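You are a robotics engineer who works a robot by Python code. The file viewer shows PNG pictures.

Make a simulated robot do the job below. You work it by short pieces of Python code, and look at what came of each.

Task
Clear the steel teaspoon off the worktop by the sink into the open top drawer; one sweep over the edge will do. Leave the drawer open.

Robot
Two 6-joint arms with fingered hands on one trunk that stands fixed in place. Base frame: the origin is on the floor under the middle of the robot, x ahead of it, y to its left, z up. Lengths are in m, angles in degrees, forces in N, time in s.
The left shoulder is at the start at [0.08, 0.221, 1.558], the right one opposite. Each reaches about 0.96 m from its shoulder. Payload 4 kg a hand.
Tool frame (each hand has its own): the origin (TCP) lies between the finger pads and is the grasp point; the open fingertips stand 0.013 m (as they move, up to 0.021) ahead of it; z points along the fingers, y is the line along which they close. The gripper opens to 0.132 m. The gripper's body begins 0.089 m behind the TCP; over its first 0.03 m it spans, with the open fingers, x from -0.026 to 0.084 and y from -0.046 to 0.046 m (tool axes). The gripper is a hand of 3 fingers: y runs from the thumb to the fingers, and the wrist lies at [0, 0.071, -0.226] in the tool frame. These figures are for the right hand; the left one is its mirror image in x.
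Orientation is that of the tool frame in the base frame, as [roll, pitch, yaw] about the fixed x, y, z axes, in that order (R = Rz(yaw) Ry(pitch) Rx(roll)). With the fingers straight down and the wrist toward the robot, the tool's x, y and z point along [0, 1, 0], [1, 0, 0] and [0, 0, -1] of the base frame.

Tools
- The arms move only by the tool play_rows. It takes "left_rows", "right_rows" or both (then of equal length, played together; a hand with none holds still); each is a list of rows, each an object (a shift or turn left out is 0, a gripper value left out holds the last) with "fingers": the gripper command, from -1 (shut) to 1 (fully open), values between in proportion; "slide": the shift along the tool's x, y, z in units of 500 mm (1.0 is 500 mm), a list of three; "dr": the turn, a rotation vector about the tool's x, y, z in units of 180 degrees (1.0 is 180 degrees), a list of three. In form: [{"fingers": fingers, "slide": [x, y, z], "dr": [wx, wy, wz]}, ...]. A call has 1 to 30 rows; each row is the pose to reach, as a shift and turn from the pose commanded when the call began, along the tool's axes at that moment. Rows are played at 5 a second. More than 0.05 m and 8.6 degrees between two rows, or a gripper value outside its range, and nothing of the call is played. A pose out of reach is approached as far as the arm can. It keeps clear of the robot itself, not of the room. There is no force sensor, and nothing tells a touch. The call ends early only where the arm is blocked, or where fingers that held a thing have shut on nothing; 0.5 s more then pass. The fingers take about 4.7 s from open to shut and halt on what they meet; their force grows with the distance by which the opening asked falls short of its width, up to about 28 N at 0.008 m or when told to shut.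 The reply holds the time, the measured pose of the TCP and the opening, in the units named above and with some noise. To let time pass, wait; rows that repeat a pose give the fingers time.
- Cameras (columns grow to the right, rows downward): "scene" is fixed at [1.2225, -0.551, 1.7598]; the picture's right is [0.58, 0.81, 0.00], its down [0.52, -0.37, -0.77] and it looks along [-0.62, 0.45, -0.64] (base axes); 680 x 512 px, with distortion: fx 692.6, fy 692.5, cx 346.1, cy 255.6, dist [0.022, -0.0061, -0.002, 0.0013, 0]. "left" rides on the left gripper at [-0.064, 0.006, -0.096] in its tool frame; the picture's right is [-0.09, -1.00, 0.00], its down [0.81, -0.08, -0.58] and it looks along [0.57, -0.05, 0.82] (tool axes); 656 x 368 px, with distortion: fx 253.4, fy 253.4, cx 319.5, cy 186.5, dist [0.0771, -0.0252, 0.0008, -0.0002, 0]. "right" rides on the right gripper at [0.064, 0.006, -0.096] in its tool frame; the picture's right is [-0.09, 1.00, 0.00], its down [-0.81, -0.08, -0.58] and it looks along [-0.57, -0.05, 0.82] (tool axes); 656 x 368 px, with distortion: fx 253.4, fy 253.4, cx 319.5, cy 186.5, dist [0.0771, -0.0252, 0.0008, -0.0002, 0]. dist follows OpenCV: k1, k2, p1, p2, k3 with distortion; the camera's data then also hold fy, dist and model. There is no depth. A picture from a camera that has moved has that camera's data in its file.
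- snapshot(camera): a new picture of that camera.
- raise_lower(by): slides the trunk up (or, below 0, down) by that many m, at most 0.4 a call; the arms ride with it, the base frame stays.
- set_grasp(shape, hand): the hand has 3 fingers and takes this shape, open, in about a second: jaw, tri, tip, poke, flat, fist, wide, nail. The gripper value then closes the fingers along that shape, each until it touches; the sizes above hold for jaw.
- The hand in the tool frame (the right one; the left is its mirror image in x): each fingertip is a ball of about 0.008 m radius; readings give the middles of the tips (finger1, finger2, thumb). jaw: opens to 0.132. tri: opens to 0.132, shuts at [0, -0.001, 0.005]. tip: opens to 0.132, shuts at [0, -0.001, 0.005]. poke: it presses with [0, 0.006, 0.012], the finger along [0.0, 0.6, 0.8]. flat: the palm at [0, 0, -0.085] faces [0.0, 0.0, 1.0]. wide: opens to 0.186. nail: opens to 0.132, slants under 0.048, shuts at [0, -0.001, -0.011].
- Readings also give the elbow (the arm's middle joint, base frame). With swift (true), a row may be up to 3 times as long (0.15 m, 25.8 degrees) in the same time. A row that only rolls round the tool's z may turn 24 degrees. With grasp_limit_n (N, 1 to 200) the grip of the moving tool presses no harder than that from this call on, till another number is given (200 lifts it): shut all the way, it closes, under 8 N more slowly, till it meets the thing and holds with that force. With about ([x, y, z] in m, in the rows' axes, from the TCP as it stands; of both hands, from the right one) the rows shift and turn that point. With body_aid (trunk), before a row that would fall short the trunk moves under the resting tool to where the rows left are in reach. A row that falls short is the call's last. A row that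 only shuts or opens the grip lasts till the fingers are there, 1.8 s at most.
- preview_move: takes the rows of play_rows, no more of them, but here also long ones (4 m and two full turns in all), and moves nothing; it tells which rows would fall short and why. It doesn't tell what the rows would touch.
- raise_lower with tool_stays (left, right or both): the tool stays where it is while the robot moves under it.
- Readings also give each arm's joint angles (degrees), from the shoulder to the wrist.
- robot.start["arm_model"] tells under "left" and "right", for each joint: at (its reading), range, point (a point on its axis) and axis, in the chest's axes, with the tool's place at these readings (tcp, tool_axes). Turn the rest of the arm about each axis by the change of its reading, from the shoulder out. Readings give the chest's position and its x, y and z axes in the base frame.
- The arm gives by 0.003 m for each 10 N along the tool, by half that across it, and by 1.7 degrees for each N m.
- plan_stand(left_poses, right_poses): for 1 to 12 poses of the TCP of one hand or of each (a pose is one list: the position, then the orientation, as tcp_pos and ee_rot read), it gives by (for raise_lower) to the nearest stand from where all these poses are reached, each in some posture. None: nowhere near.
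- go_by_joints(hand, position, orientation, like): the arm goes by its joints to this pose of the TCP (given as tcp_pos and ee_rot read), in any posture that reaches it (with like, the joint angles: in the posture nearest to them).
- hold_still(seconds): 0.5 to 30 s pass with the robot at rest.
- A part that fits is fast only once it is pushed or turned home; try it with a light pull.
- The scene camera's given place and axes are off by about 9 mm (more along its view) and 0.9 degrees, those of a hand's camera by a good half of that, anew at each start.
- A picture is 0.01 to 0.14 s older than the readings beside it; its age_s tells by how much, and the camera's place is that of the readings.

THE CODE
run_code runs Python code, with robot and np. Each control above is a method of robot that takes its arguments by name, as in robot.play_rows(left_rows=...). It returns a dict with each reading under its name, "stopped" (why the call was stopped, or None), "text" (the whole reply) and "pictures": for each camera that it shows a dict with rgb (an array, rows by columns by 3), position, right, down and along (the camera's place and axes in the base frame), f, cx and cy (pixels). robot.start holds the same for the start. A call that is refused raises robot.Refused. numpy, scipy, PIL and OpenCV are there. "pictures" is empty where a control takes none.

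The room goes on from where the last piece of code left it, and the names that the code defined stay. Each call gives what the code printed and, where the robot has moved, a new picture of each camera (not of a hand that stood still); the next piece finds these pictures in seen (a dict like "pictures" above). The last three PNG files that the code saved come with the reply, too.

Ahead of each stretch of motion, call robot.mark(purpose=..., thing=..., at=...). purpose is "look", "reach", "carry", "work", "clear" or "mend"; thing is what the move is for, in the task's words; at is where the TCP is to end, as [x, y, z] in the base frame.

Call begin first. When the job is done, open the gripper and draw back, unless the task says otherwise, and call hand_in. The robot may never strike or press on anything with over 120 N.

Request:
begin()

```text
The code runs in /workdir/runs/start0.
t: 0.0
left_tcp_pos: [0.6001, 0.2195, 0.9414]
left_ee_rot: [-179.9, 0.0, 90.0]
left_grip_width: 0.1318
left_shape: jaw
left_fingertips: [[-0.0117, 0.0741, 0.0046], [0.0125, 0.0737, 0.0048], [0.0006, -0.0746, 0.0042]]
left_joint angles: [0.0, 38.8, 0.0, 37.2, 0.0, -115.9, 0.0]
left_elbow: [0.3447, 0.219, 1.2868]
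right_tcp_pos: [0.6019, -0.2207, 0.9427]
right_ee_rot: [-179.9, -0.1, 89.9]
right_grip_width: 0.132
right_shape: jaw
right_fingertips: [[0.0124, 0.0741, 0.0053], [-0.0117, 0.0742, 0.005], [0.0001, -0.0747, 0.0036]]
right_joint angles: [0.0, 38.8, 0.0, 37.3, 0.0, -115.9, 0.0]
right_elbow: [0.3454, -0.2235, 1.2918]
trunk travel left (down, up): [-0.811, 0.029]
chest position: [0.0067, -0.0001, 1.5581]
chest axes: [[1.0, 0.0, -0.0036], [0.0, 1.0, 0.0], [0.0036, 0.0, 1.0]]
at 0 s; pictures: scene, right, left
```

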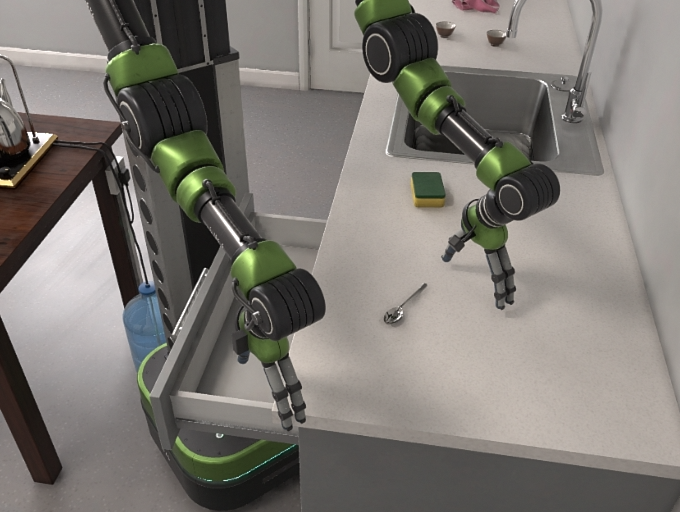

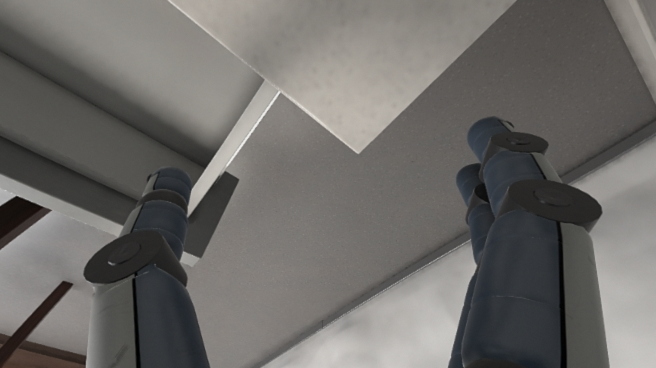

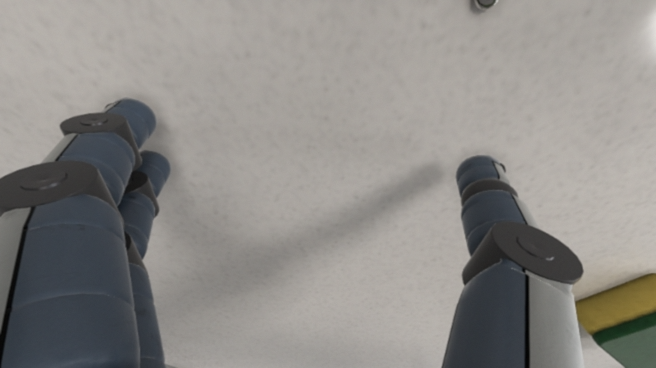

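```python
import cv2
from PIL import Image
S=robot.start
print(S.keys())
for k,p in S['pictures'].items():
    print(k,{a:(b if a!='rgb' else b.shape) for a,b in p.items()})
print(S['arm_model'])
im=S['pictures']['scene']['rgb']
Image.fromarray(im).resize((1360*1,1024),Image.LANCZOS).save('a.png')
Image.fromarray(im[190:480,130:470]).resize((1360,1160),Image.LANCZOS).save('b.png')
Image.fromarray(S['pictures']['right']['rgb']).resize((1312,736),Image.LANCZOS).save('c.png')
```

```text
dict_keys(['stopped', 'text', 't', 'left_tcp_pos', 'left_ee_rot', 'left_grip_width', 'left_shape', 'left_fingertips', 'left_joint angles', 'left_elbow', 'right_tcp_pos', 'right_ee_rot', 'right_grip_width', 'right_shape', 'right_fingertips', 'right_joint angles', 'right_elbow', 'trunk travel left (down, up)', 'chest position', 'chest axes', 'pictures', 'arm_model'])
scene {'position': array([ 1.2225, -0.551 ,  1.7598]), 'right': array([0.585 , 0.8111, 0.    ]), 'down': array([ 0.518 , -0.3736, -0.7695]), 'along': array([-0.6241,  0.4501, -0.6386]), 'f': 692.6, 'cx': 346.1, 'cy': 255.6, 'fy': 692.5, 'dist': array([ 0.022 , -0.0061, -0.002 ,  0.0013,  0.    ]), 'model': 'radial', 'age_s': 0.036, 'rgb': (512, 680, 3)}
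right {'position': array([ 0.6067, -0.1569,  1.0397]), 'right': array([ 0.9956, -0.0934, -0.0015]), 'down': array([-0.0755, -0.815 ,  0.5746]), 'along': array([-0.0548, -0.572 , -0.8185]), 'f': 253.4, 'cx': 319.5, 'cy': 186.5, 'fy': 253.4, 'dist': array([ 0.0771, -0.0252,  0.0008, -0.0002,  0.    ]), 'model': 'radial', 'age_s': 0.023, 'rgb': (368, 656, 3)}
left {'position': array([0.6046, 0.156 , 1.0373]), 'right': array([-0.9957, -0.093 ,  0.0016]), 'down': array([-0.0752,  0.8146,  0.575 ]), 'along': array([-0.0547,  0.5724, -0.8182]), 'f': 253.4, 'cx': 319.5, 'cy': 186.5, 'fy': 253.4, 'dist': array([ 0.0771, -0.0252,  0.0008, -0.0002,  0.    ]), 'model': 'radial', 'age_s': 0.019, 'rgb': (368, 656, 3)}
{'left': {'at': [0.0, 38.76, 0.0, 37.23, -0.01, -115.85, 0.0], 'range': [[-107.0, 107.0], [-66.0, 124.0], [0.0, 0.0], [2.0, 147.0], [-164.0, 164.0], [-115.0, 115.0], [-172.0, 172.0]], 'point': [[0.074, 0.2208, 0.104], [0.0744, 0.2208, 0.0004], [0.1452, 0.2208, -0.0871], [0.3397, 0.2208, -0.2673], [0.437, 0.2208, -0.3302], [0.6628, 0.2208, -0.3857], [0.6181, 0.2208, -0.4396]], 'axis': [[-0.0036, 0.0, 1.0], [0.0, -1.0, 0.0], [0.0, 0.0, 0.0], [0.0, -1.0, 0.0], [-0.9711, 0.0, 0.2386], [0.0, -1.0, -0.0001], [0.6382, -0.0001, 0.7699]], 'slides': [False, False, False, False, False, False, False], 'tcp': [0.5935, 0.2208, -0.6118], 'tool_axes': [[0.0001, 1.0, 0.0001], [1.0, -0.0001, 0.006], [0.006, 0.0001, -1.0]]}, 'right': {'at': [0.0, 38.76, 0.0, 37.32, 0.0, -115.94, 0.0], 'range': [[-107.0, 107.0], [-66.0, 124.0], [0.0, 0.0], [2.0, 147.0], [-164.0, 164.0], [-115.0, 115.0], [-172.0, 172.0]], 'point': [[0.074, -0.2208, 0.104], [0.0744, -0.2208, 0.0004], [0.1452, -0.2208, -0.0871], [0.3397, -0.2209, -0.2673], [0.437, -0.2209, -0.3301], [0.663, -0.2209, -0.3853], [0.6183, -0.2209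, -0.4392]], 'axis': [[0.0036, 0.0, -1.0], [-0.0001, -1.0, 0.0], [0.0, 0.0, 0.0], [-0.0001, -1.0, 0.0], [0.9715, -0.0001, -0.2371], [-0.0001, -1.0, 0.0], [-0.6382, 0.0, -0.7699]], 'slides': [False, False, False, False, False, False, False], 'tcp': [0.5936, -0.2209, -0.6113], 'tool_axes': [[0.0001, 1.0, 0.0], [1.0, -0.0001, 0.006], [0.006, -0.0001, -1.0]]}}
at 0 s; pictures: a.png, b.png, c.png
```

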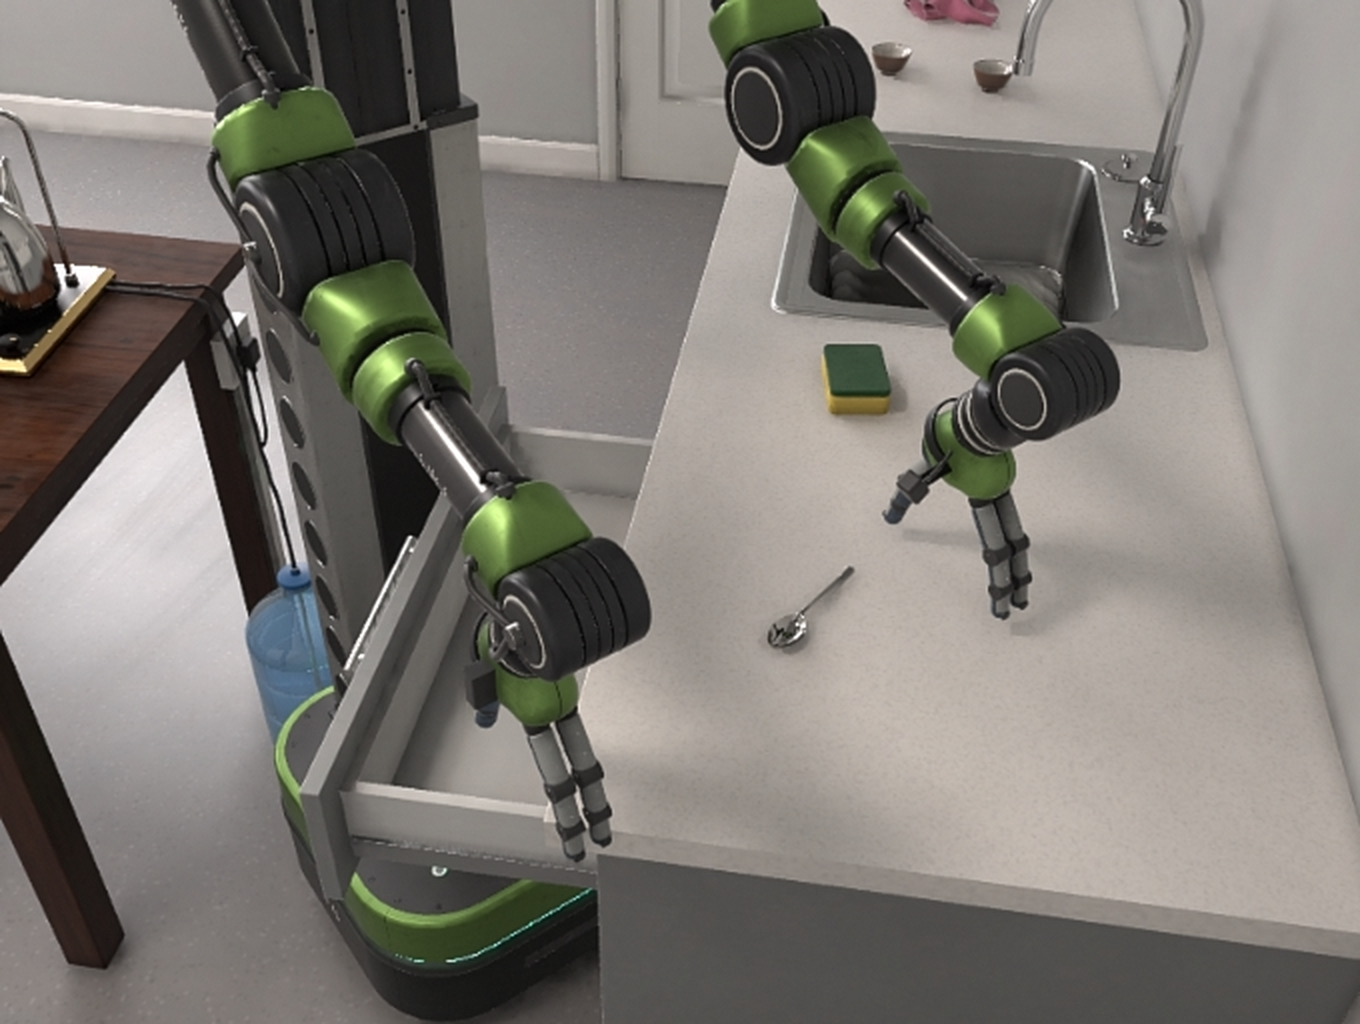

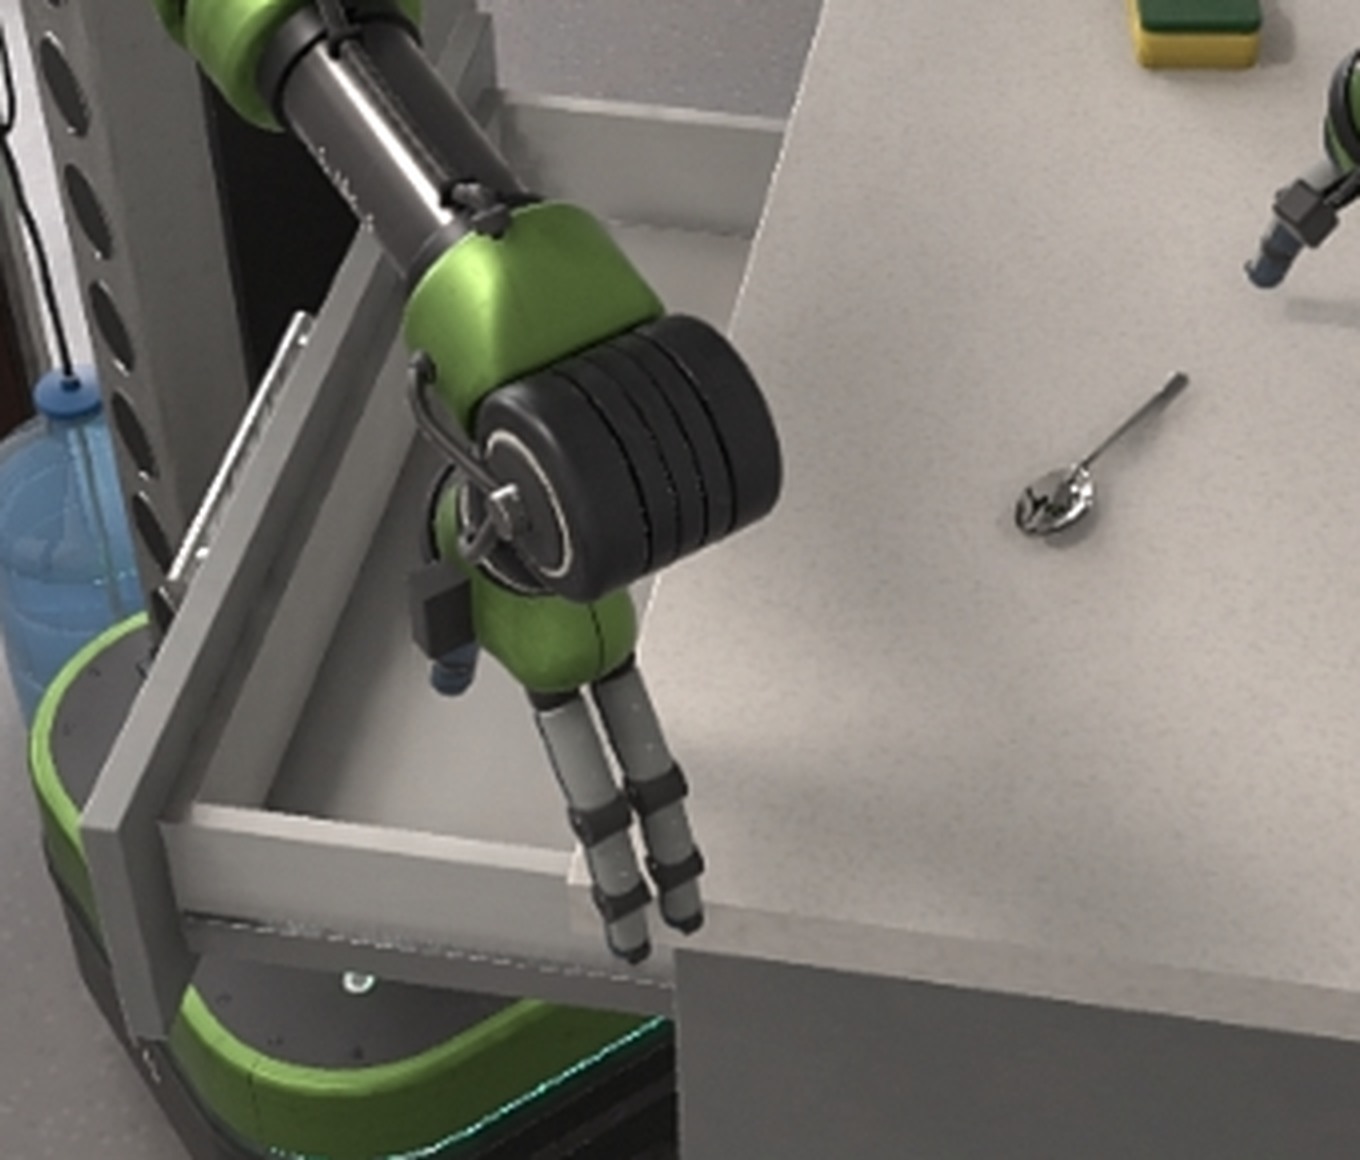

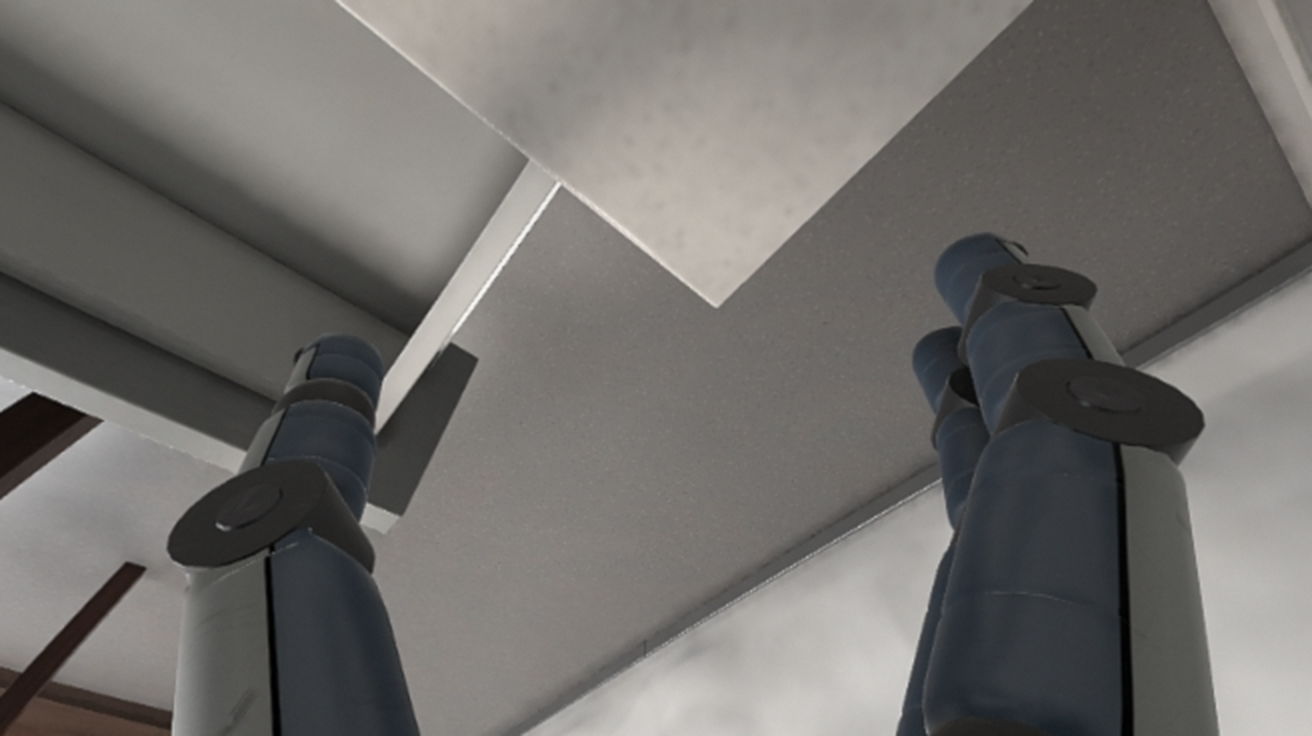

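```python
def ray(p,u,v):
    K=np.array([[p['f'],0,p['cx']],[0,p['fy'],p['cy']],[0,0,1]])
    x,y=cv2.undistortPoints(np.array([[[u,v]]],float),K,np.array(p['dist']))[0,0]
    d=x*np.array(p['right'])+y*np.array(p['down'])+np.array(p['along'])
    return np.array(p['position']),d/np.linalg.norm(d)
def onz(p,u,v,z):
    o,d=ray(p,u,v); return o+d*(z-o[2])/d[2]
def tri(*rs):
    A=np.zeros((3,3));b=np.zeros(3)
    for o,d in rs:
        M=np.eye(3)-np.outer(d,d);A+=M;b+=M@o
    X=np.linalg.solve(A,b)
    return X,[np.linalg.norm(np.cross(X-o,d)) for o,d in rs]
def proj(p,X):
    X=np.atleast_2d(X)-p['position']
    c=np.stack([X@p['right'],X@p['down'],X@p['along']],1)
    K=np.array([[p['f'],0,p['cx']],[0,p['fy'],p['cy']],[0,0,1]])
    return cv2.projectPoints(c,np.zeros(3),np.zeros(3),K,np.array(p['dist']))[0][:,0]
def crop(p,x0,y0,x1,y1,s,name):
    Image.fromarray(p['rgb'][y0:y1,x0:x1]).resize(((x1-x0)*s,(y1-y0)*s),Image.BICUBIC).save(name)
P=S['pictures'];sc,R_,L_=P['scene'],P['right'],P['left']
print(tri(ray(sc,272,410),ray(R_,358.5,153)))
print(tri(ray(sc,425.5,284),ray(L_,484,9)))
from scipy.spatial.transform import Rotation as Rot
for h in ['left','right']:
    Rm=Rot.from_euler('xyz',S[h+'_ee_rot'],degrees=True).as_matrix()
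    T=np.array(S[h+'_tcp_pos'])+np.array(S[h+'_fingertips'])@Rm.T
    print(h,T,proj(sc,T),proj(P[h],T))
crop(sc,370,230,530,340,8,'a.png')
crop(sc,220,330,340,450,10,'b.png')
crop(L_,440,0,540,50,10,'c.png')
```

```text
(array([ 0.61815195, -0.24491873,  0.89005611]), [np.float64(0.00985528613876431), np.float64(0.0098552861387644)])
(array([0.51379231, 0.15058   , 0.86857578]), [np.float64(0.003215982553711591), np.float64(0.0032159825537115346)])
left [[0.67419186 0.2078     0.93667068]
 [0.67379151 0.232      0.93647138]
 [0.52549278 0.2201     0.93733021]] [[515.22619936 293.30724013]
 [524.7292883  287.78731192]
 [461.58155718 246.94823828]] [[139.81726494 136.0500179 ]
 [157.48735381 183.87593766]
 [472.9191813  188.01159886]]
right [[ 0.67601218 -0.20841987  0.93729233]
 [ 0.67607064 -0.2325205   0.93755009]
 [ 0.52719413 -0.22046356  0.93923056]] [[317.75340584 406.08906978]
 [304.05698737 413.79772261]
 [259.36956527 348.00464839]] [[496.0662922  133.8716386 ]
 [480.5806168  181.71609637]
 [165.22390288 186.73469171]]
at 0 s; pictures: a.png, b.png, c.png
```

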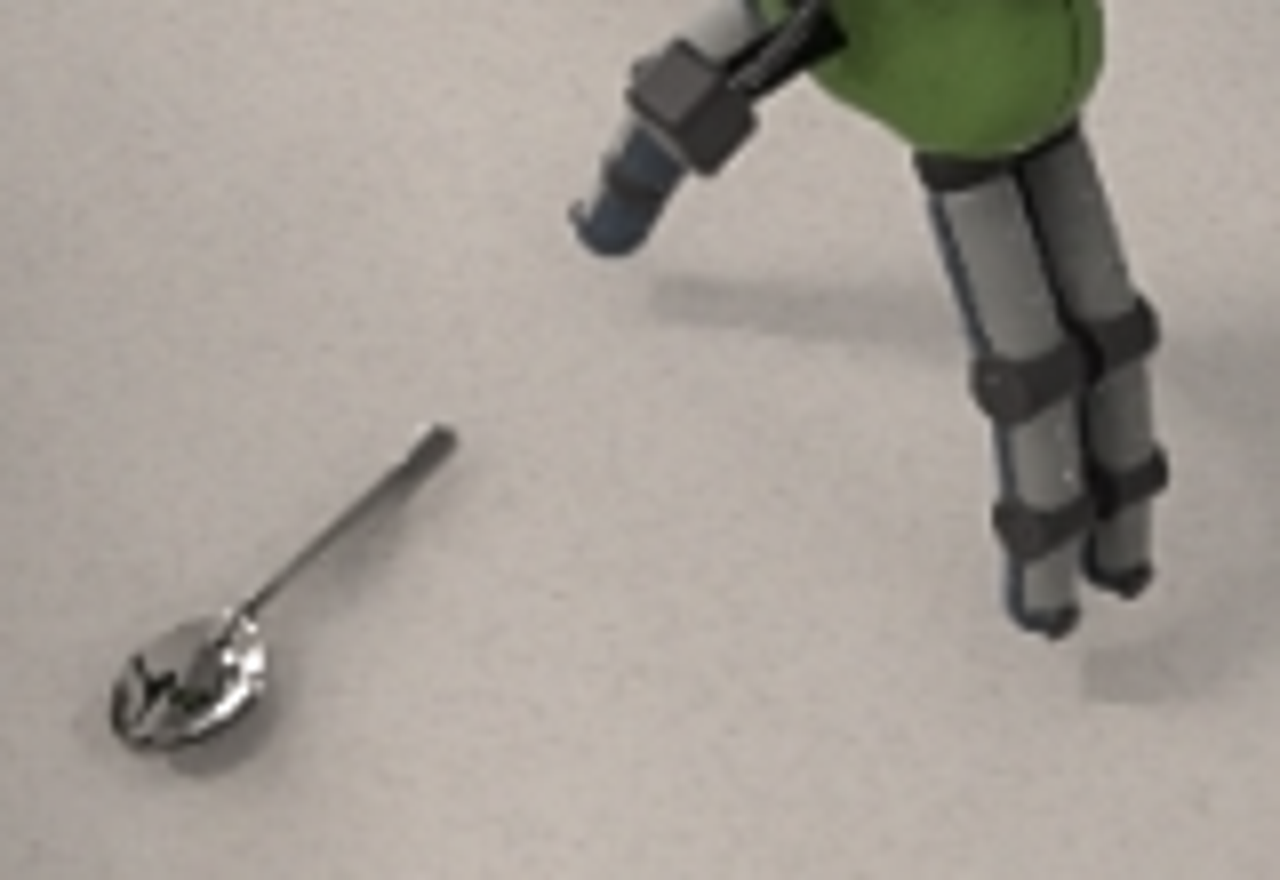

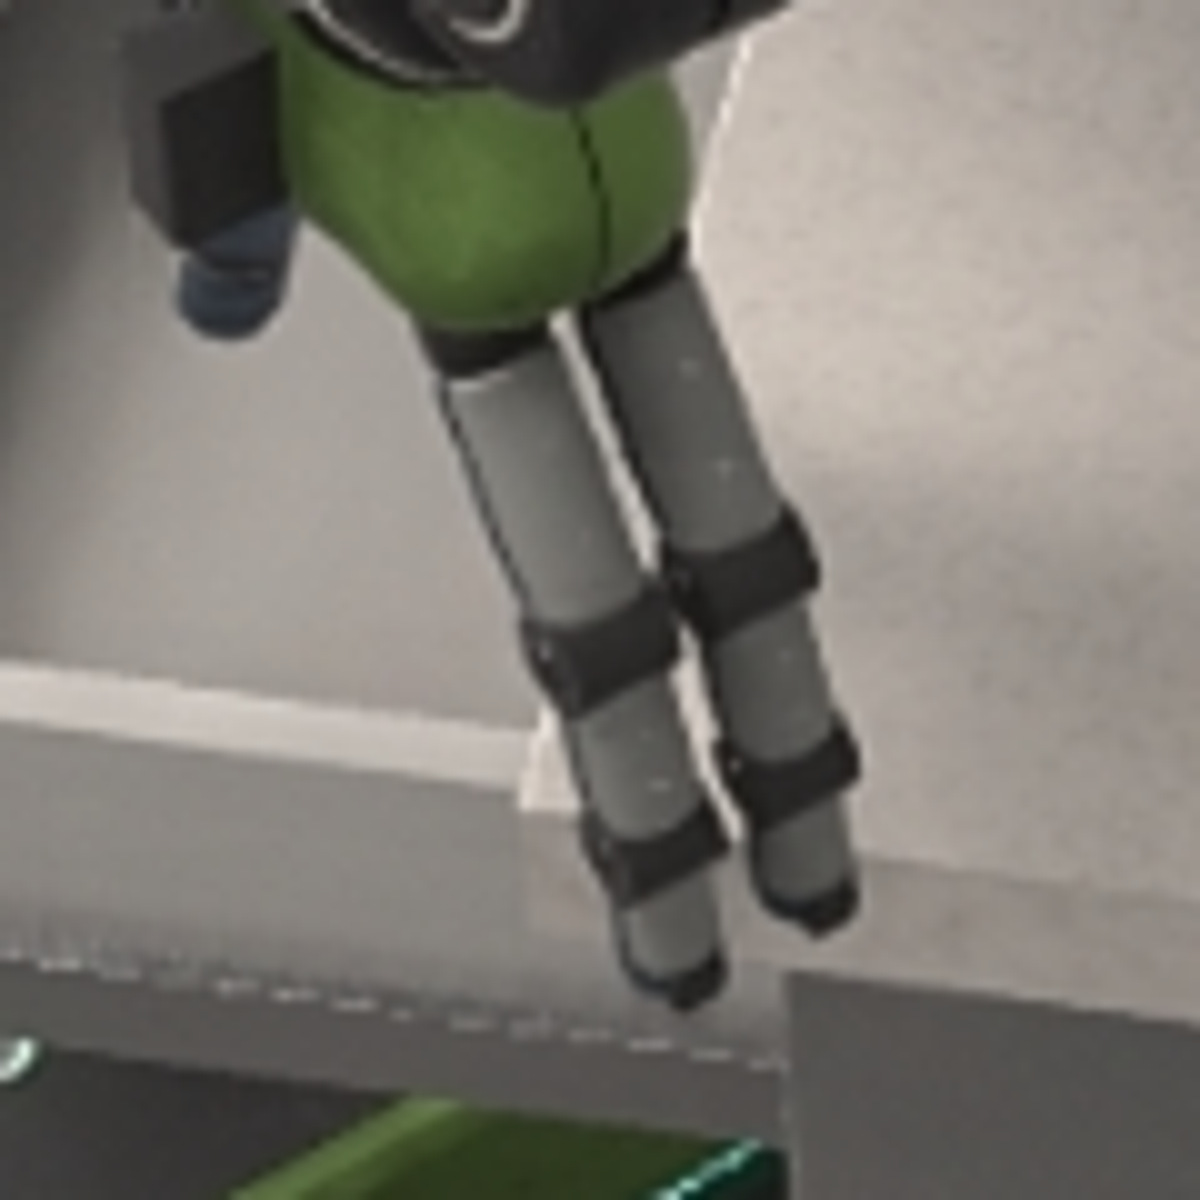

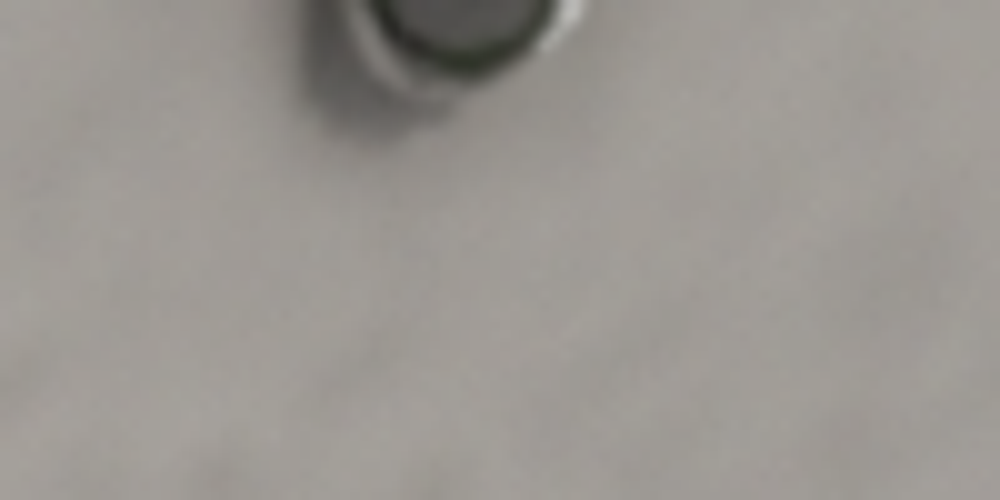

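```python
from scipy.optimize import least_squares
def adj(p,x):
    q=dict(p); Rm=Rot.from_rotvec(x[3:6]).as_matrix()
    q['position']=np.array(p['position'])+x[:3]
    for k in ['right','down','along']: q[k]=Rm@np.array(p[k])
    return q
def tips(r,h):
    Rm=Rot.from_euler('xyz',r[h+'_ee_rot'],degrees=True).as_matrix()
    return np.array(r[h+'_tcp_pos'])+np.array(r[h+'_fingertips'])@Rm.T
X3=np.vstack([tips(S,'left'),tips(S,'right')])
U=np.array([[499.5,304.3],[509.1,299.3],[445.8,257.3],[299.7,417],[286.3,424.5],[242.3,358.5]])
def res(x):
    return np.r_[((proj(adj(sc,x),X3)-U)/0.7).ravel(),x[:3]/0.007,x[3:]/np.radians(0.7)]
f=least_squares(res,np.zeros(6));print(f.x[:3],np.degrees(f.x[3:]),f.fun.round(2))
sc2=adj(sc,f.x)
print(tri(ray(sc2,271.4,410.5),ray(R_,358.5,153)))
print(tri(ray(sc2,425.5,283.5),ray(L_,485,8)))
def sph(p,C,r=0.008):
    d=C-p['position'];n=np.linalg.norm(d);d/=n
    a=np.cross(d,[0,0,1]);a/=np.linalg.norm(a);b=np.cross(d,a)
    t=np.linspace(0,2*np.pi,60)
    return proj(p,C+r*(np.outer(np.cos(t),a)+np.outer(np.sin(t),b)))
for h,n in [('left','a.png'),('right','b.png')]:
    I=cv2.resize(P[h]['rgb'],None,fx=3,fy=3,interpolation=cv2.INTER_CUBIC)
    for C in tips(S,h):
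        cv2.polylines(I,[np.round((sph(P[h],C)+.5)*3-.5).astype(np.int32)],True,(255,0,0),1)
    Image.fromarray(I[200:750,200:1750]).save(n)
```

```text
[1.36134233e-03 8.02911595e-03 1.26587561e-06] [ 1.15100768  0.05558752 -0.47034301] [-0.39  0.1  -0.52 -0.57  0.73  0.41  0.64  0.09 -0.11  0.47 -0.2  -0.59
  0.19  1.15  0.    1.64  0.08 -0.67]
(array([ 0.62226716, -0.2262429 ,  0.91028515]), [np.float64(7.668121507862245e-05), np.float64(7.668121507871754e-05)])
(array([0.54447178, 0.15276515, 0.92054186]), [np.float64(0.0004930438013366555), np.float64(0.0004930438013367646)])
at 0 s; pictures: a.png, b.png
```

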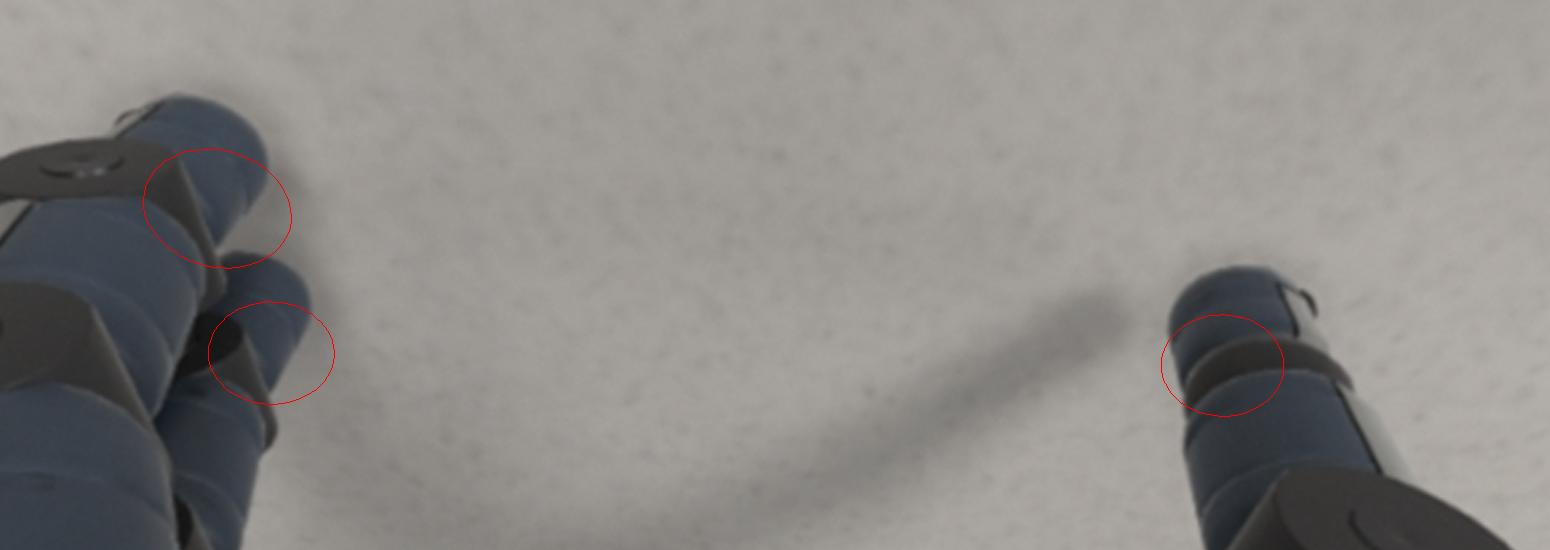

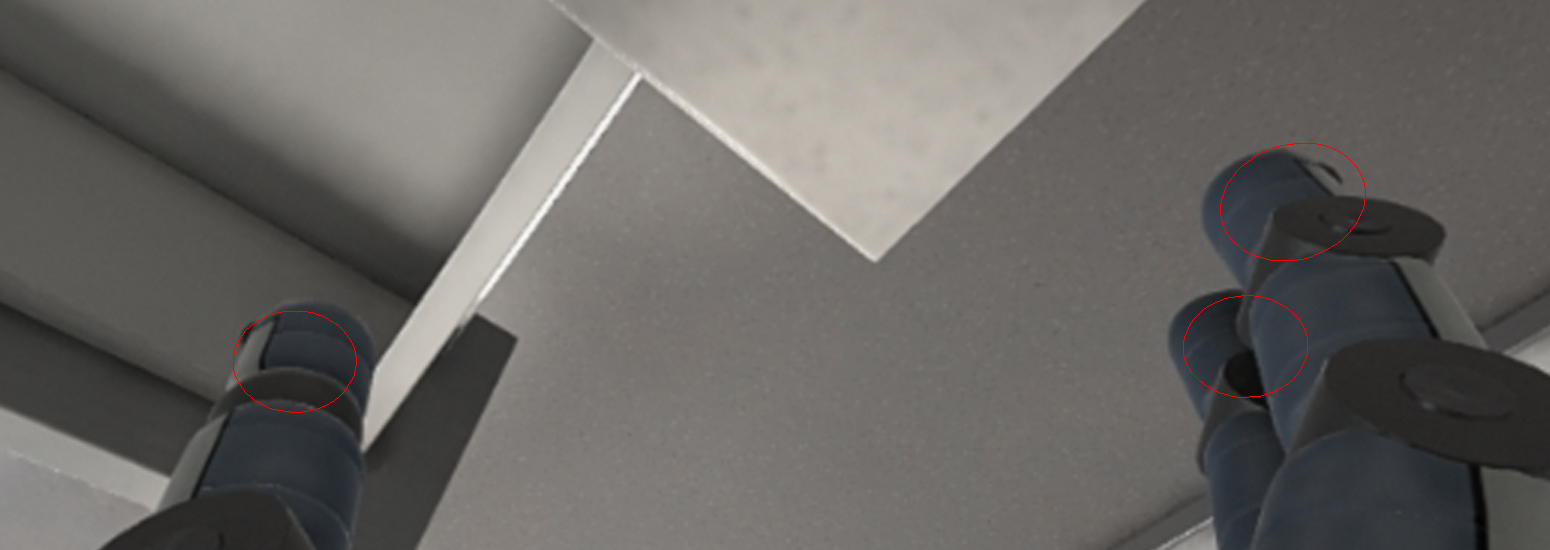

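```python
from scipy.ndimage import map_coordinates, gaussian_filter
def avg(cam,n=6):
    ps=[robot.snapshot(camera=cam)['pictures'][cam] for _ in range(n)]
    q=dict(ps[-1]); q['rgb']=np.mean([p['rgb'].astype(float) for p in ps],0).round().astype(np.uint8)
    for k in ['position','right','down','along']: q[k]=np.mean([p[k] for p in ps],0)
    print(cam,np.std([p['position'] for p in ps],0))
    return q
A={c:avg(c) for c in ['scene','left','right']}
for c in A: print(c,A[c]['position'],P[c]['position'])
def outline(p,c,angs,r0=10,r1=30):
    g=gaussian_filter(p['rgb'].astype(float),(0.5,0.5,0))
    out=[]
    for a in np.radians(angs):
        rs=np.arange(r0,r1,0.1);u=c[0]+rs*np.cos(a);v=c[1]-rs*np.sin(a)
        s=map_coordinates(g[...,0],[v,u],order=3)
        i=np.argmax(np.gradient(s));out.append([u[i],v[i]])
    return np.array(out)
OL={'left':[outline(A['left'],(132,118),range(-10,111,10)),outline(A['left'],(150,167),range(-10,91,10)),outline(A['left'],(476,172),range(80,181,10))],
    'right':[outline(A['right'],(490,136),range(90,191,10)),outline(A['right'],(476,180),range(110,191,10),12,24),outline(A['right'],(171,183),range(30,111,10),10,22)]}
for h,n in [('left','a.png'),('right','b.png')]:
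    I=cv2.resize(A[h]['rgb'],None,fx=3,fy=3,interpolation=cv2.INTER_CUBIC)
    for o in OL[h]:
        for q in o: cv2.circle(I,tuple(np.round((q+.5)*3-.5).astype(int).tolist()),1,(255,0,0),-1)
    Image.fromarray(I[200:750,200:1750]).save(n)
crop(A['scene'],375,270,440,335,18,'c.png')
```

```text
scene [0. 0. 0.]
left [0. 0. 0.]
right [0. 0. 0.]
scene [ 1.2225 -0.551   1.7598] [ 1.2225 -0.551   1.7598]
left [0.6046 0.156  1.0373] [0.6046 0.156  1.0373]
right [ 0.6067 -0.1569  1.0397] [ 0.6067 -0.1569  1.0397]
at 0 s; pictures: a.png, b.png, c.png
```

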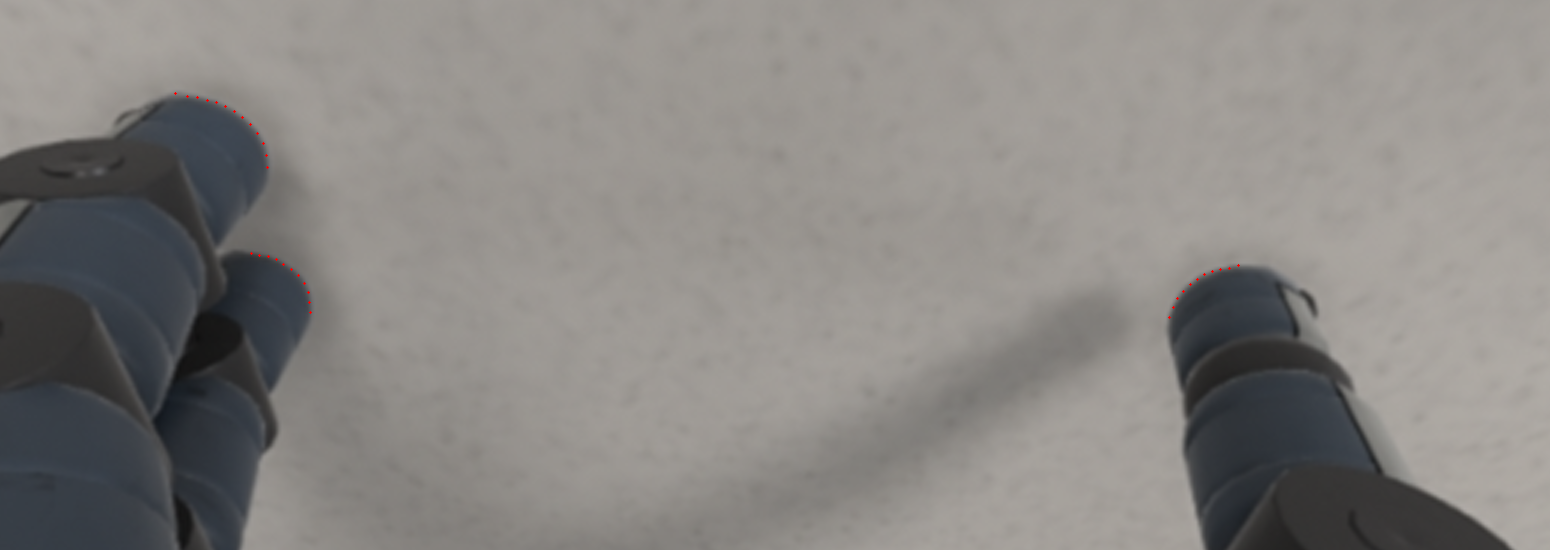

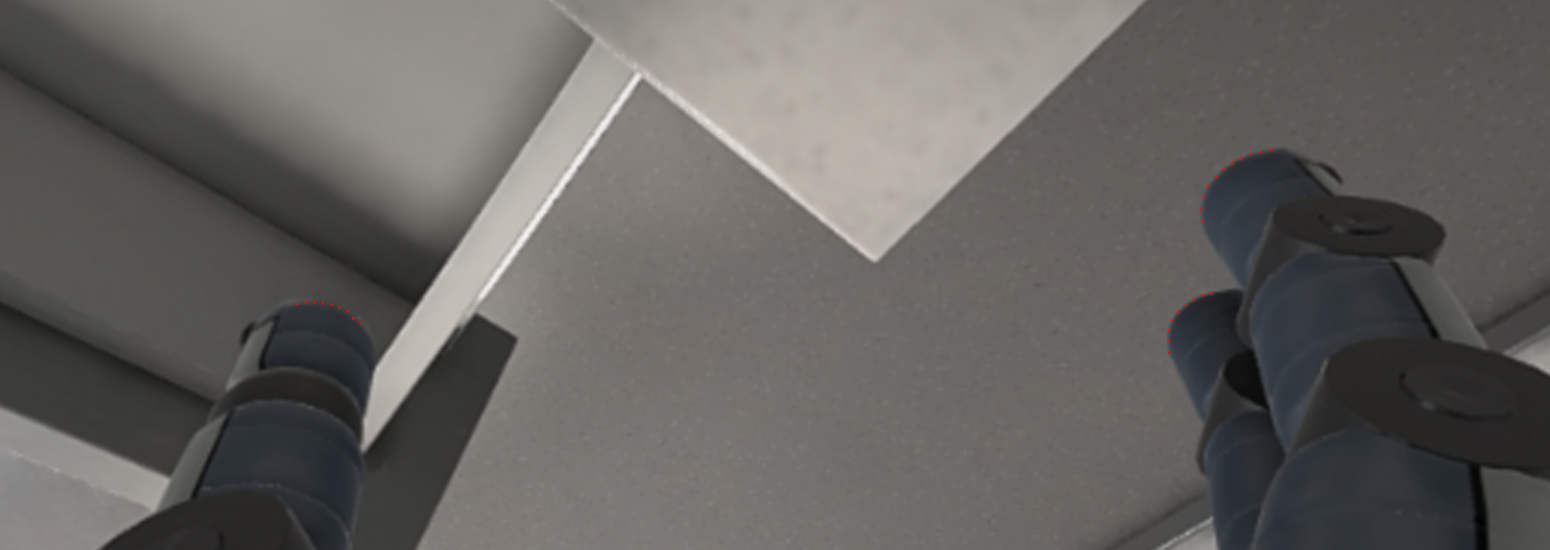

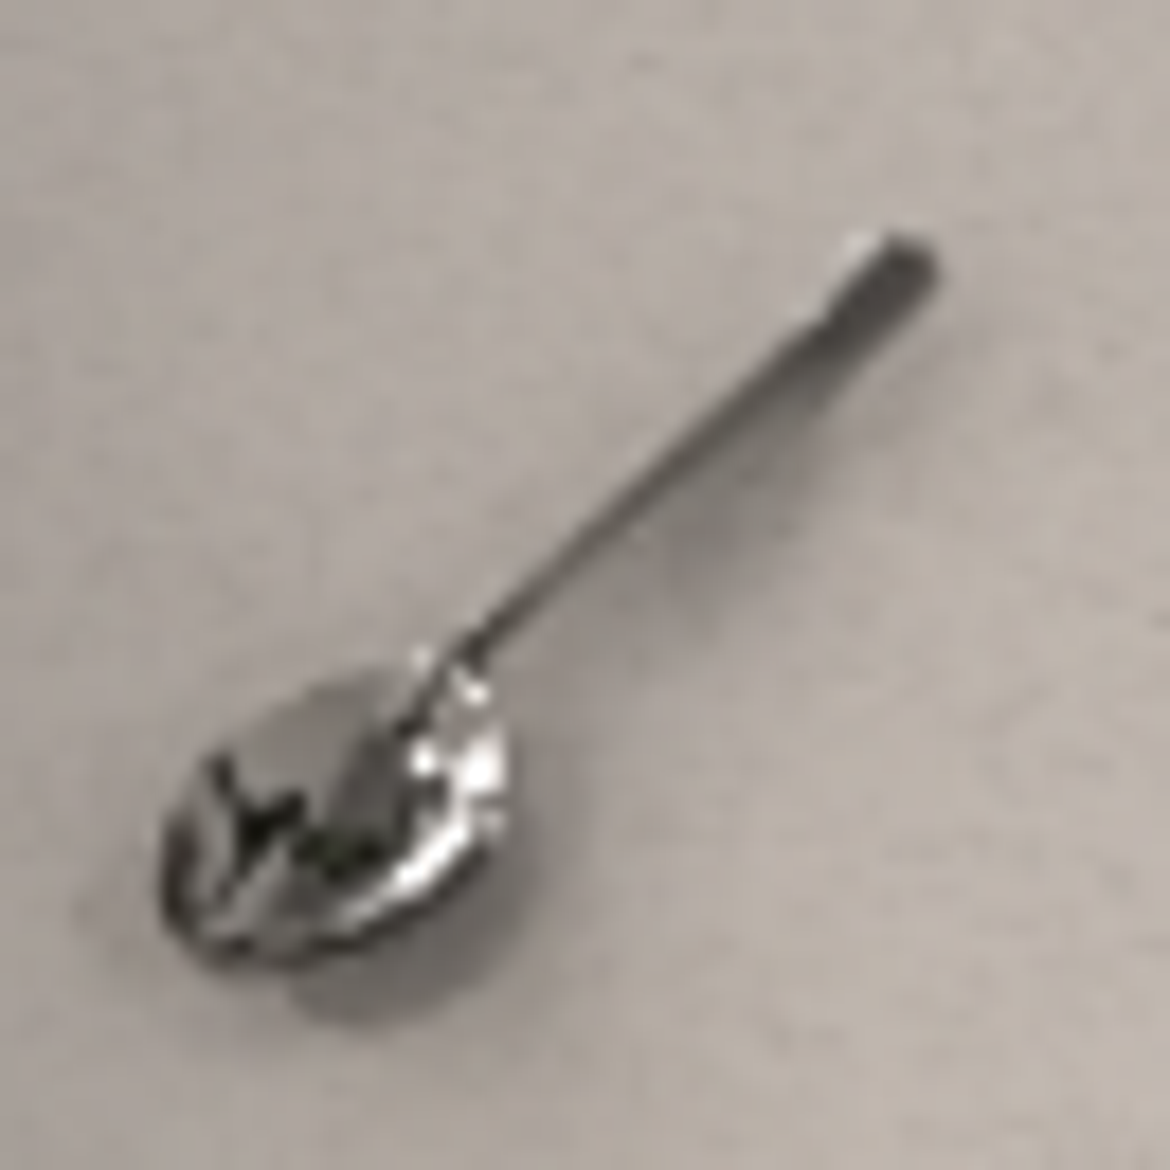

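```python
def edge(p,a,b,n=12,w=3,sign=0):
    g=gaussian_filter(p['rgb'].astype(float).mean(2),0.5)
    a=np.array(a,float);b=np.array(b,float);d=(b-a)/np.linalg.norm(b-a);nn=np.array([-d[1],d[0]])
    out=[]
    for t in np.linspace(0,1,n):
        c=a+(b-a)*t;rs=np.arange(-w,w,0.05)
        s=np.mean([map_coordinates(g,[c[1]+rs*nn[1]+k*d[1],c[0]+rs*nn[0]+k*d[0]],order=3) for k in (-2,-1,0,1,2)],0)
        gr=np.gradient(s);i=np.argmax(np.abs(gr) if sign==0 else gr*sign);out.append(c+rs[i]*nn)
    return np.array(out)
Es_f=edge(A['scene'],(366,85),(329,212))
Es_s=edge(A['scene'],(315,416.5),(670,466),w=2.5)
Er_f=edge(A['right'],(287,97),(353,149))
Er_s=edge(A['right'],(365,147),(510,6))
for E in (Es_f,Es_s,Er_f,Er_s):
    c=E.mean(0);print(np.round((E-c)@np.linalg.svd(E-c)[2][1],2))
def resid(x):
    s=adj(sc,x[0:6]);l=adj(L_,x[6:12]);r=adj(R_,x[12:18]);z,cx,cy,th,rb=x[18:23];ht=x[23:26]
    out=[((proj(s,X3)-U)/0.7).ravel(),x[:3]/0.007,x[3:6]/np.radians(0.7)]
    for k in (6,12): out+=[x[k:k+3]/0.004,x[k+3:k+6]/np.radians(0.4)]
    for h,c in (('left',l),('right',r)):
        for C,o in zip(tips(S,h),OL[h]):
            out.append([(np.linalg.norm(np.cross(C-ray(c,*q)[0],ray(c,*q)[1]))-rb)/0.0012 for q in o])
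    e=np.array([np.cos(th),np.sin(th),0]);n=np.array([np.sin(th),-np.cos(th),0]);C=np.array([cx,cy,z])
    for c,E,d in ((s,Es_f,e),(s,Es_s,n),(r,Er_f,e),(r,Er_s,n)):
        N=np.cross(C-c['position'],d);N/=np.linalg.norm(N)
        out.append([N@ray(c,*q)[1]*c['f']/0.7 for q in E])
    out+=[[(rb-0.008)/0.0005],(proj(s,ht)[0]-[425.8,283.2])/0.8,(proj(l,ht)[0]-[485,9])/2,[(ht[2]-z-0.003)/0.002]]
    return np.concatenate([np.ravel(o) for o in out])
x0=np.r_[f.x,np.zeros(12),0.91,0.622,-0.226,np.radians(130),0.008,0.544,0.152,0.915]
F=least_squares(resid,x0);x=F.x;sd=np.sqrt(np.diag(np.linalg.inv(F.jac.T@F.jac)))
np.set_printoptions(precision=4,suppress=True,linewidth=150)
print(x,sd,np.degrees(x[21]),F.cost,F.fun[-6:],sep='\n')
sc2=adj(A['scene'],x[:6]);L2=adj(A['left'],x[6:12]);R2=adj(A['right'],x[12:18]);ZT=x[18]
def top(p,z,name,x0=0.1,x1=0.9,y0=-0.45,y1=0.55,s=1200):
    xs=np.arange(x1,x0,-1/s);ys=np.arange(y1,y0,-1/s)
    G=np.stack(np.meshgrid(xs,ys,indexing='ij'),-1).reshape(-1,2)
    uv=proj(p,np.c_[G,np.full(len(G),z)]).reshape(len(xs),len(ys),2).astype(np.float32)
    I=cv2.remap(p['rgb'],uv[...,0],uv[...,1],cv2.INTER_CUBIC)
    if name:
        J=I.copy()
        for v in np.arange(np.ceil(x0*10)/10,x1,0.1):
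            r=int((x1-v)*s);cv2.line(J,(0,r),(J.shape[1],r),(255,255,0),1);cv2.putText(J,'x%.1f'%v,(2,r-2),0,0.5,(255,0,0))
        for v in np.arange(np.ceil(y0*10)/10,y1,0.1):
            r=int((y1-v)*s);cv2.line(J,(r,0),(r,J.shape[0]),(255,255,0),1);cv2.putText(J,'y%.1f'%v,(r+2,12),0,0.5,(255,0,0))
        Image.fromarray(J).save(name)
    return I
top(sc2,ZT,'a.png');
```

```text
[ 0.06 -0.03 -0.06 -0.05  0.17 -0.12 -0.01  0.11 -0.03 -0.11  0.    0.07]
[-0.32 -0.12  0.17  0.62  0.01 -0.1  -0.05 -0.21 -0.02 -0.07  0.02  0.07]
[-0.01 -0.03 -0.04  0.04  0.02  0.06 -0.01 -0.02  0.01  0.04 -0.02 -0.04]
[ 0.04 -0.06  0.04 -0.05  0.    0.06 -0.04  0.06 -0.08  0.02  0.03 -0.02]
[-0.0015  0.0072  0.0013  0.0214 -0.0025 -0.008  -0.0016  0.0071  0.0004  0.0032  0.0007 -0.0017 -0.0001  0.0019  0.0046 -0.0005  0.0017  0.0034
  0.9109  0.6222 -0.227   2.3591  0.008   0.5383  0.1602  0.9134]
[0.0031 0.0035 0.0048 0.0035 0.0032 0.0027 0.0011 0.0009 0.001  0.0067 0.0062 0.0046 0.0012 0.001  0.0011 0.0062 0.0061 0.0038 0.0009 0.0005 0.0006
 0.0023 0.0004 0.0013 0.0009 0.0017]
135.16750042686806
9.523670870456874
[ 0.0525 -0.0424 -0.4445 -0.1336 -0.1107 -0.2602]
at 0 s; pictures: a.png
```

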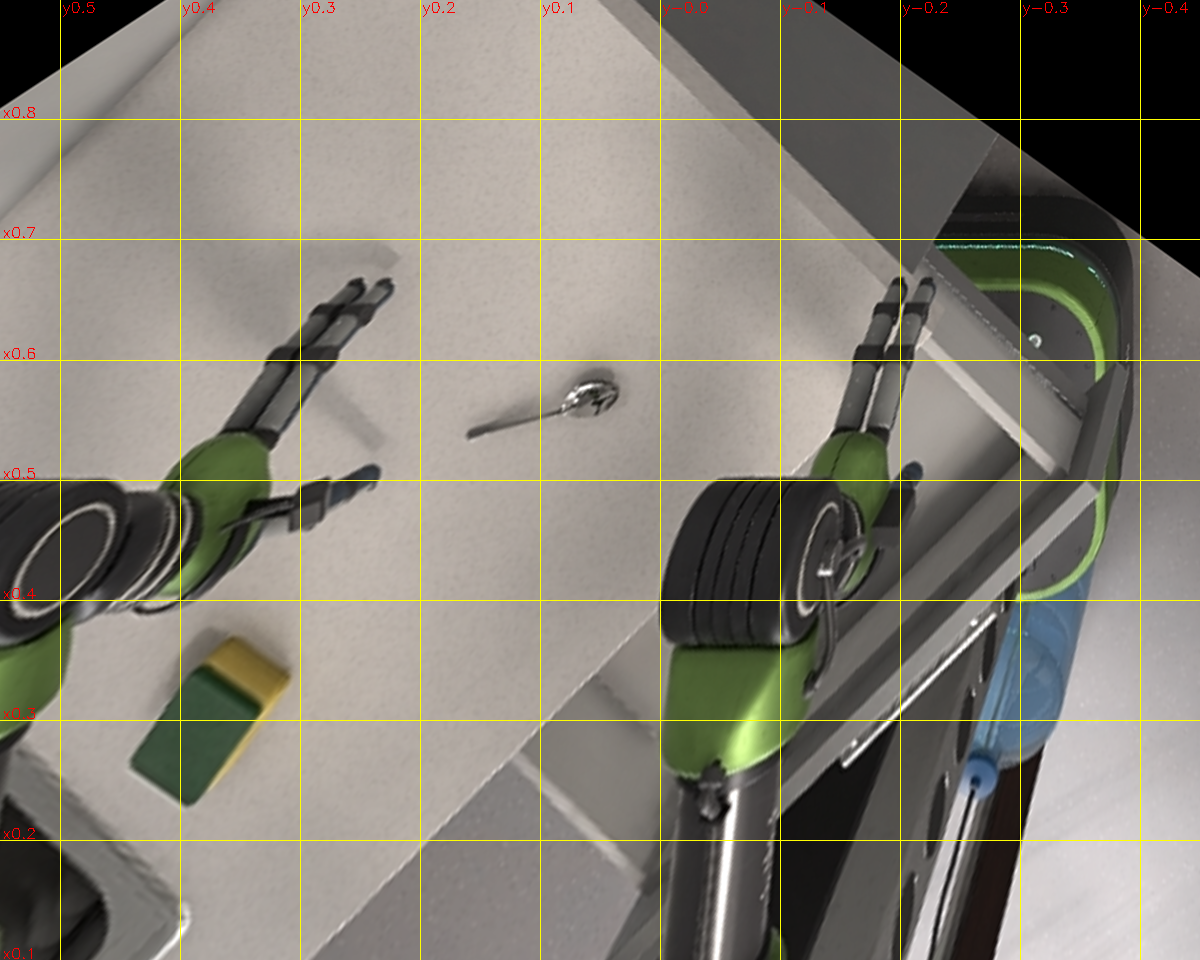

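```python
C0=np.array([x[19],x[20],ZT]);th=x[21];E=np.array([np.cos(th),np.sin(th),0]);N=np.array([np.sin(th),-np.cos(th),0])
def cc(X): return np.array([(X-C0)@E,(X-C0)@N,X[2]])
def bb(s,n,z): return np.array([*(C0+s*E+n*N)[:2],z])
for nm,a,b in [('front inner top',(158.8,396.6),(200.5,257.5)),('front outer top',(150.5,396.2),(193.5,266)),('front inner bottom',(171,449.5),(238.5,178.5))]:
    X,e=tri(ray(sc2,*a),ray(R2,*b));print(nm,X,cc(X),e)
for z in (0.80,0.82,0.84,0.85,0.86):
    print(z,'side inner top',cc(onz(R2,264.5,80,z)),cc(onz(sc2,230,397.5,z)),'outer',cc(onz(R2,280,92,z)),cc(onz(sc2,230,402.5,z)),'far side',cc(onz(sc2,300,220,z)))
for nm,uv,dz in [('bowl tip',(384.6,321.6),0.008),('bowl mid',(393.2,314.8),0.008),('neck',(400.8,305.5),0.011),('handle end',(425.8,283.2),0.003)]:
    X=onz(sc2,*uv,ZT+dz);print(nm,X,cc(X))
top(sc2,ZT+0.005,'a.png',0.45,0.7,-0.03,0.27,4000);
```

```text
front inner top [ 0.4713 -0.3466  0.8772] [ 0.0227 -0.1912  0.8772] [np.float64(0.0003535640961595011), np.float64(0.00035356409615933663)]
front outer top [ 0.4619 -0.357   0.8777] [ 0.0221 -0.2052  0.8777] [np.float64(0.000691843172520247), np.float64(0.0006918431725203968)]
front inner bottom [ 0.4706 -0.3467  0.7354] [ 0.0231 -0.1918  0.7354] [np.float64(8.559770208000821e-06), np.float64(8.55977020795763e-06)]
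0.8 side inner top [ 0.0656 -0.0341  0.8   ] [ 0.1001 -0.1027  0.8   ] outer [ 0.0492 -0.0336  0.8   ] [ 0.0894 -0.0997  0.8   ] far side [ 0.6373 -0.0874  0.8   ]
0.82 side inner top [ 0.0653 -0.028   0.82  ] [ 0.0845 -0.0965  0.82  ] outer [ 0.0502 -0.0276  0.82  ] [ 0.0741 -0.0935  0.82  ] far side [ 0.6105 -0.0814  0.82  ]
0.84 side inner top [ 0.065  -0.0219  0.84  ] [ 0.0689 -0.0902  0.84  ] outer [ 0.0512 -0.0216  0.84  ] [ 0.0587 -0.0873  0.84  ] far side [ 0.5838 -0.0755  0.84  ]
0.85 side inner top [ 0.0648 -0.0189  0.85  ] [ 0.0612 -0.0871  0.85  ] outer [ 0.0518 -0.0186  0.85  ] [ 0.0511 -0.0842  0.85  ] far side [ 0.5704 -0.0725  0.85  ]
0.86 side inner top [ 0.0647 -0.0159  0.86  ] [ 0.0534 -0.084   0.86  ] outer [ 0.0523 -0.0155  0.86  ] [ 0.0434 -0.0811  0.86  ] far side [ 0.557  -0.0696  0.86  ]
bowl tip [0.5783 0.0298 0.9189] [0.2122 0.1511 0.9189]
bowl mid [0.5737 0.0527 0.9189] [0.2316 0.1642 0.9189]
neck [0.5655 0.0766 0.9219] [0.2543 0.1753 0.9219]
handle end [0.5395 0.1592 0.9139] [0.331  0.2155 0.9139]
at 0 s; pictures: a.png
```

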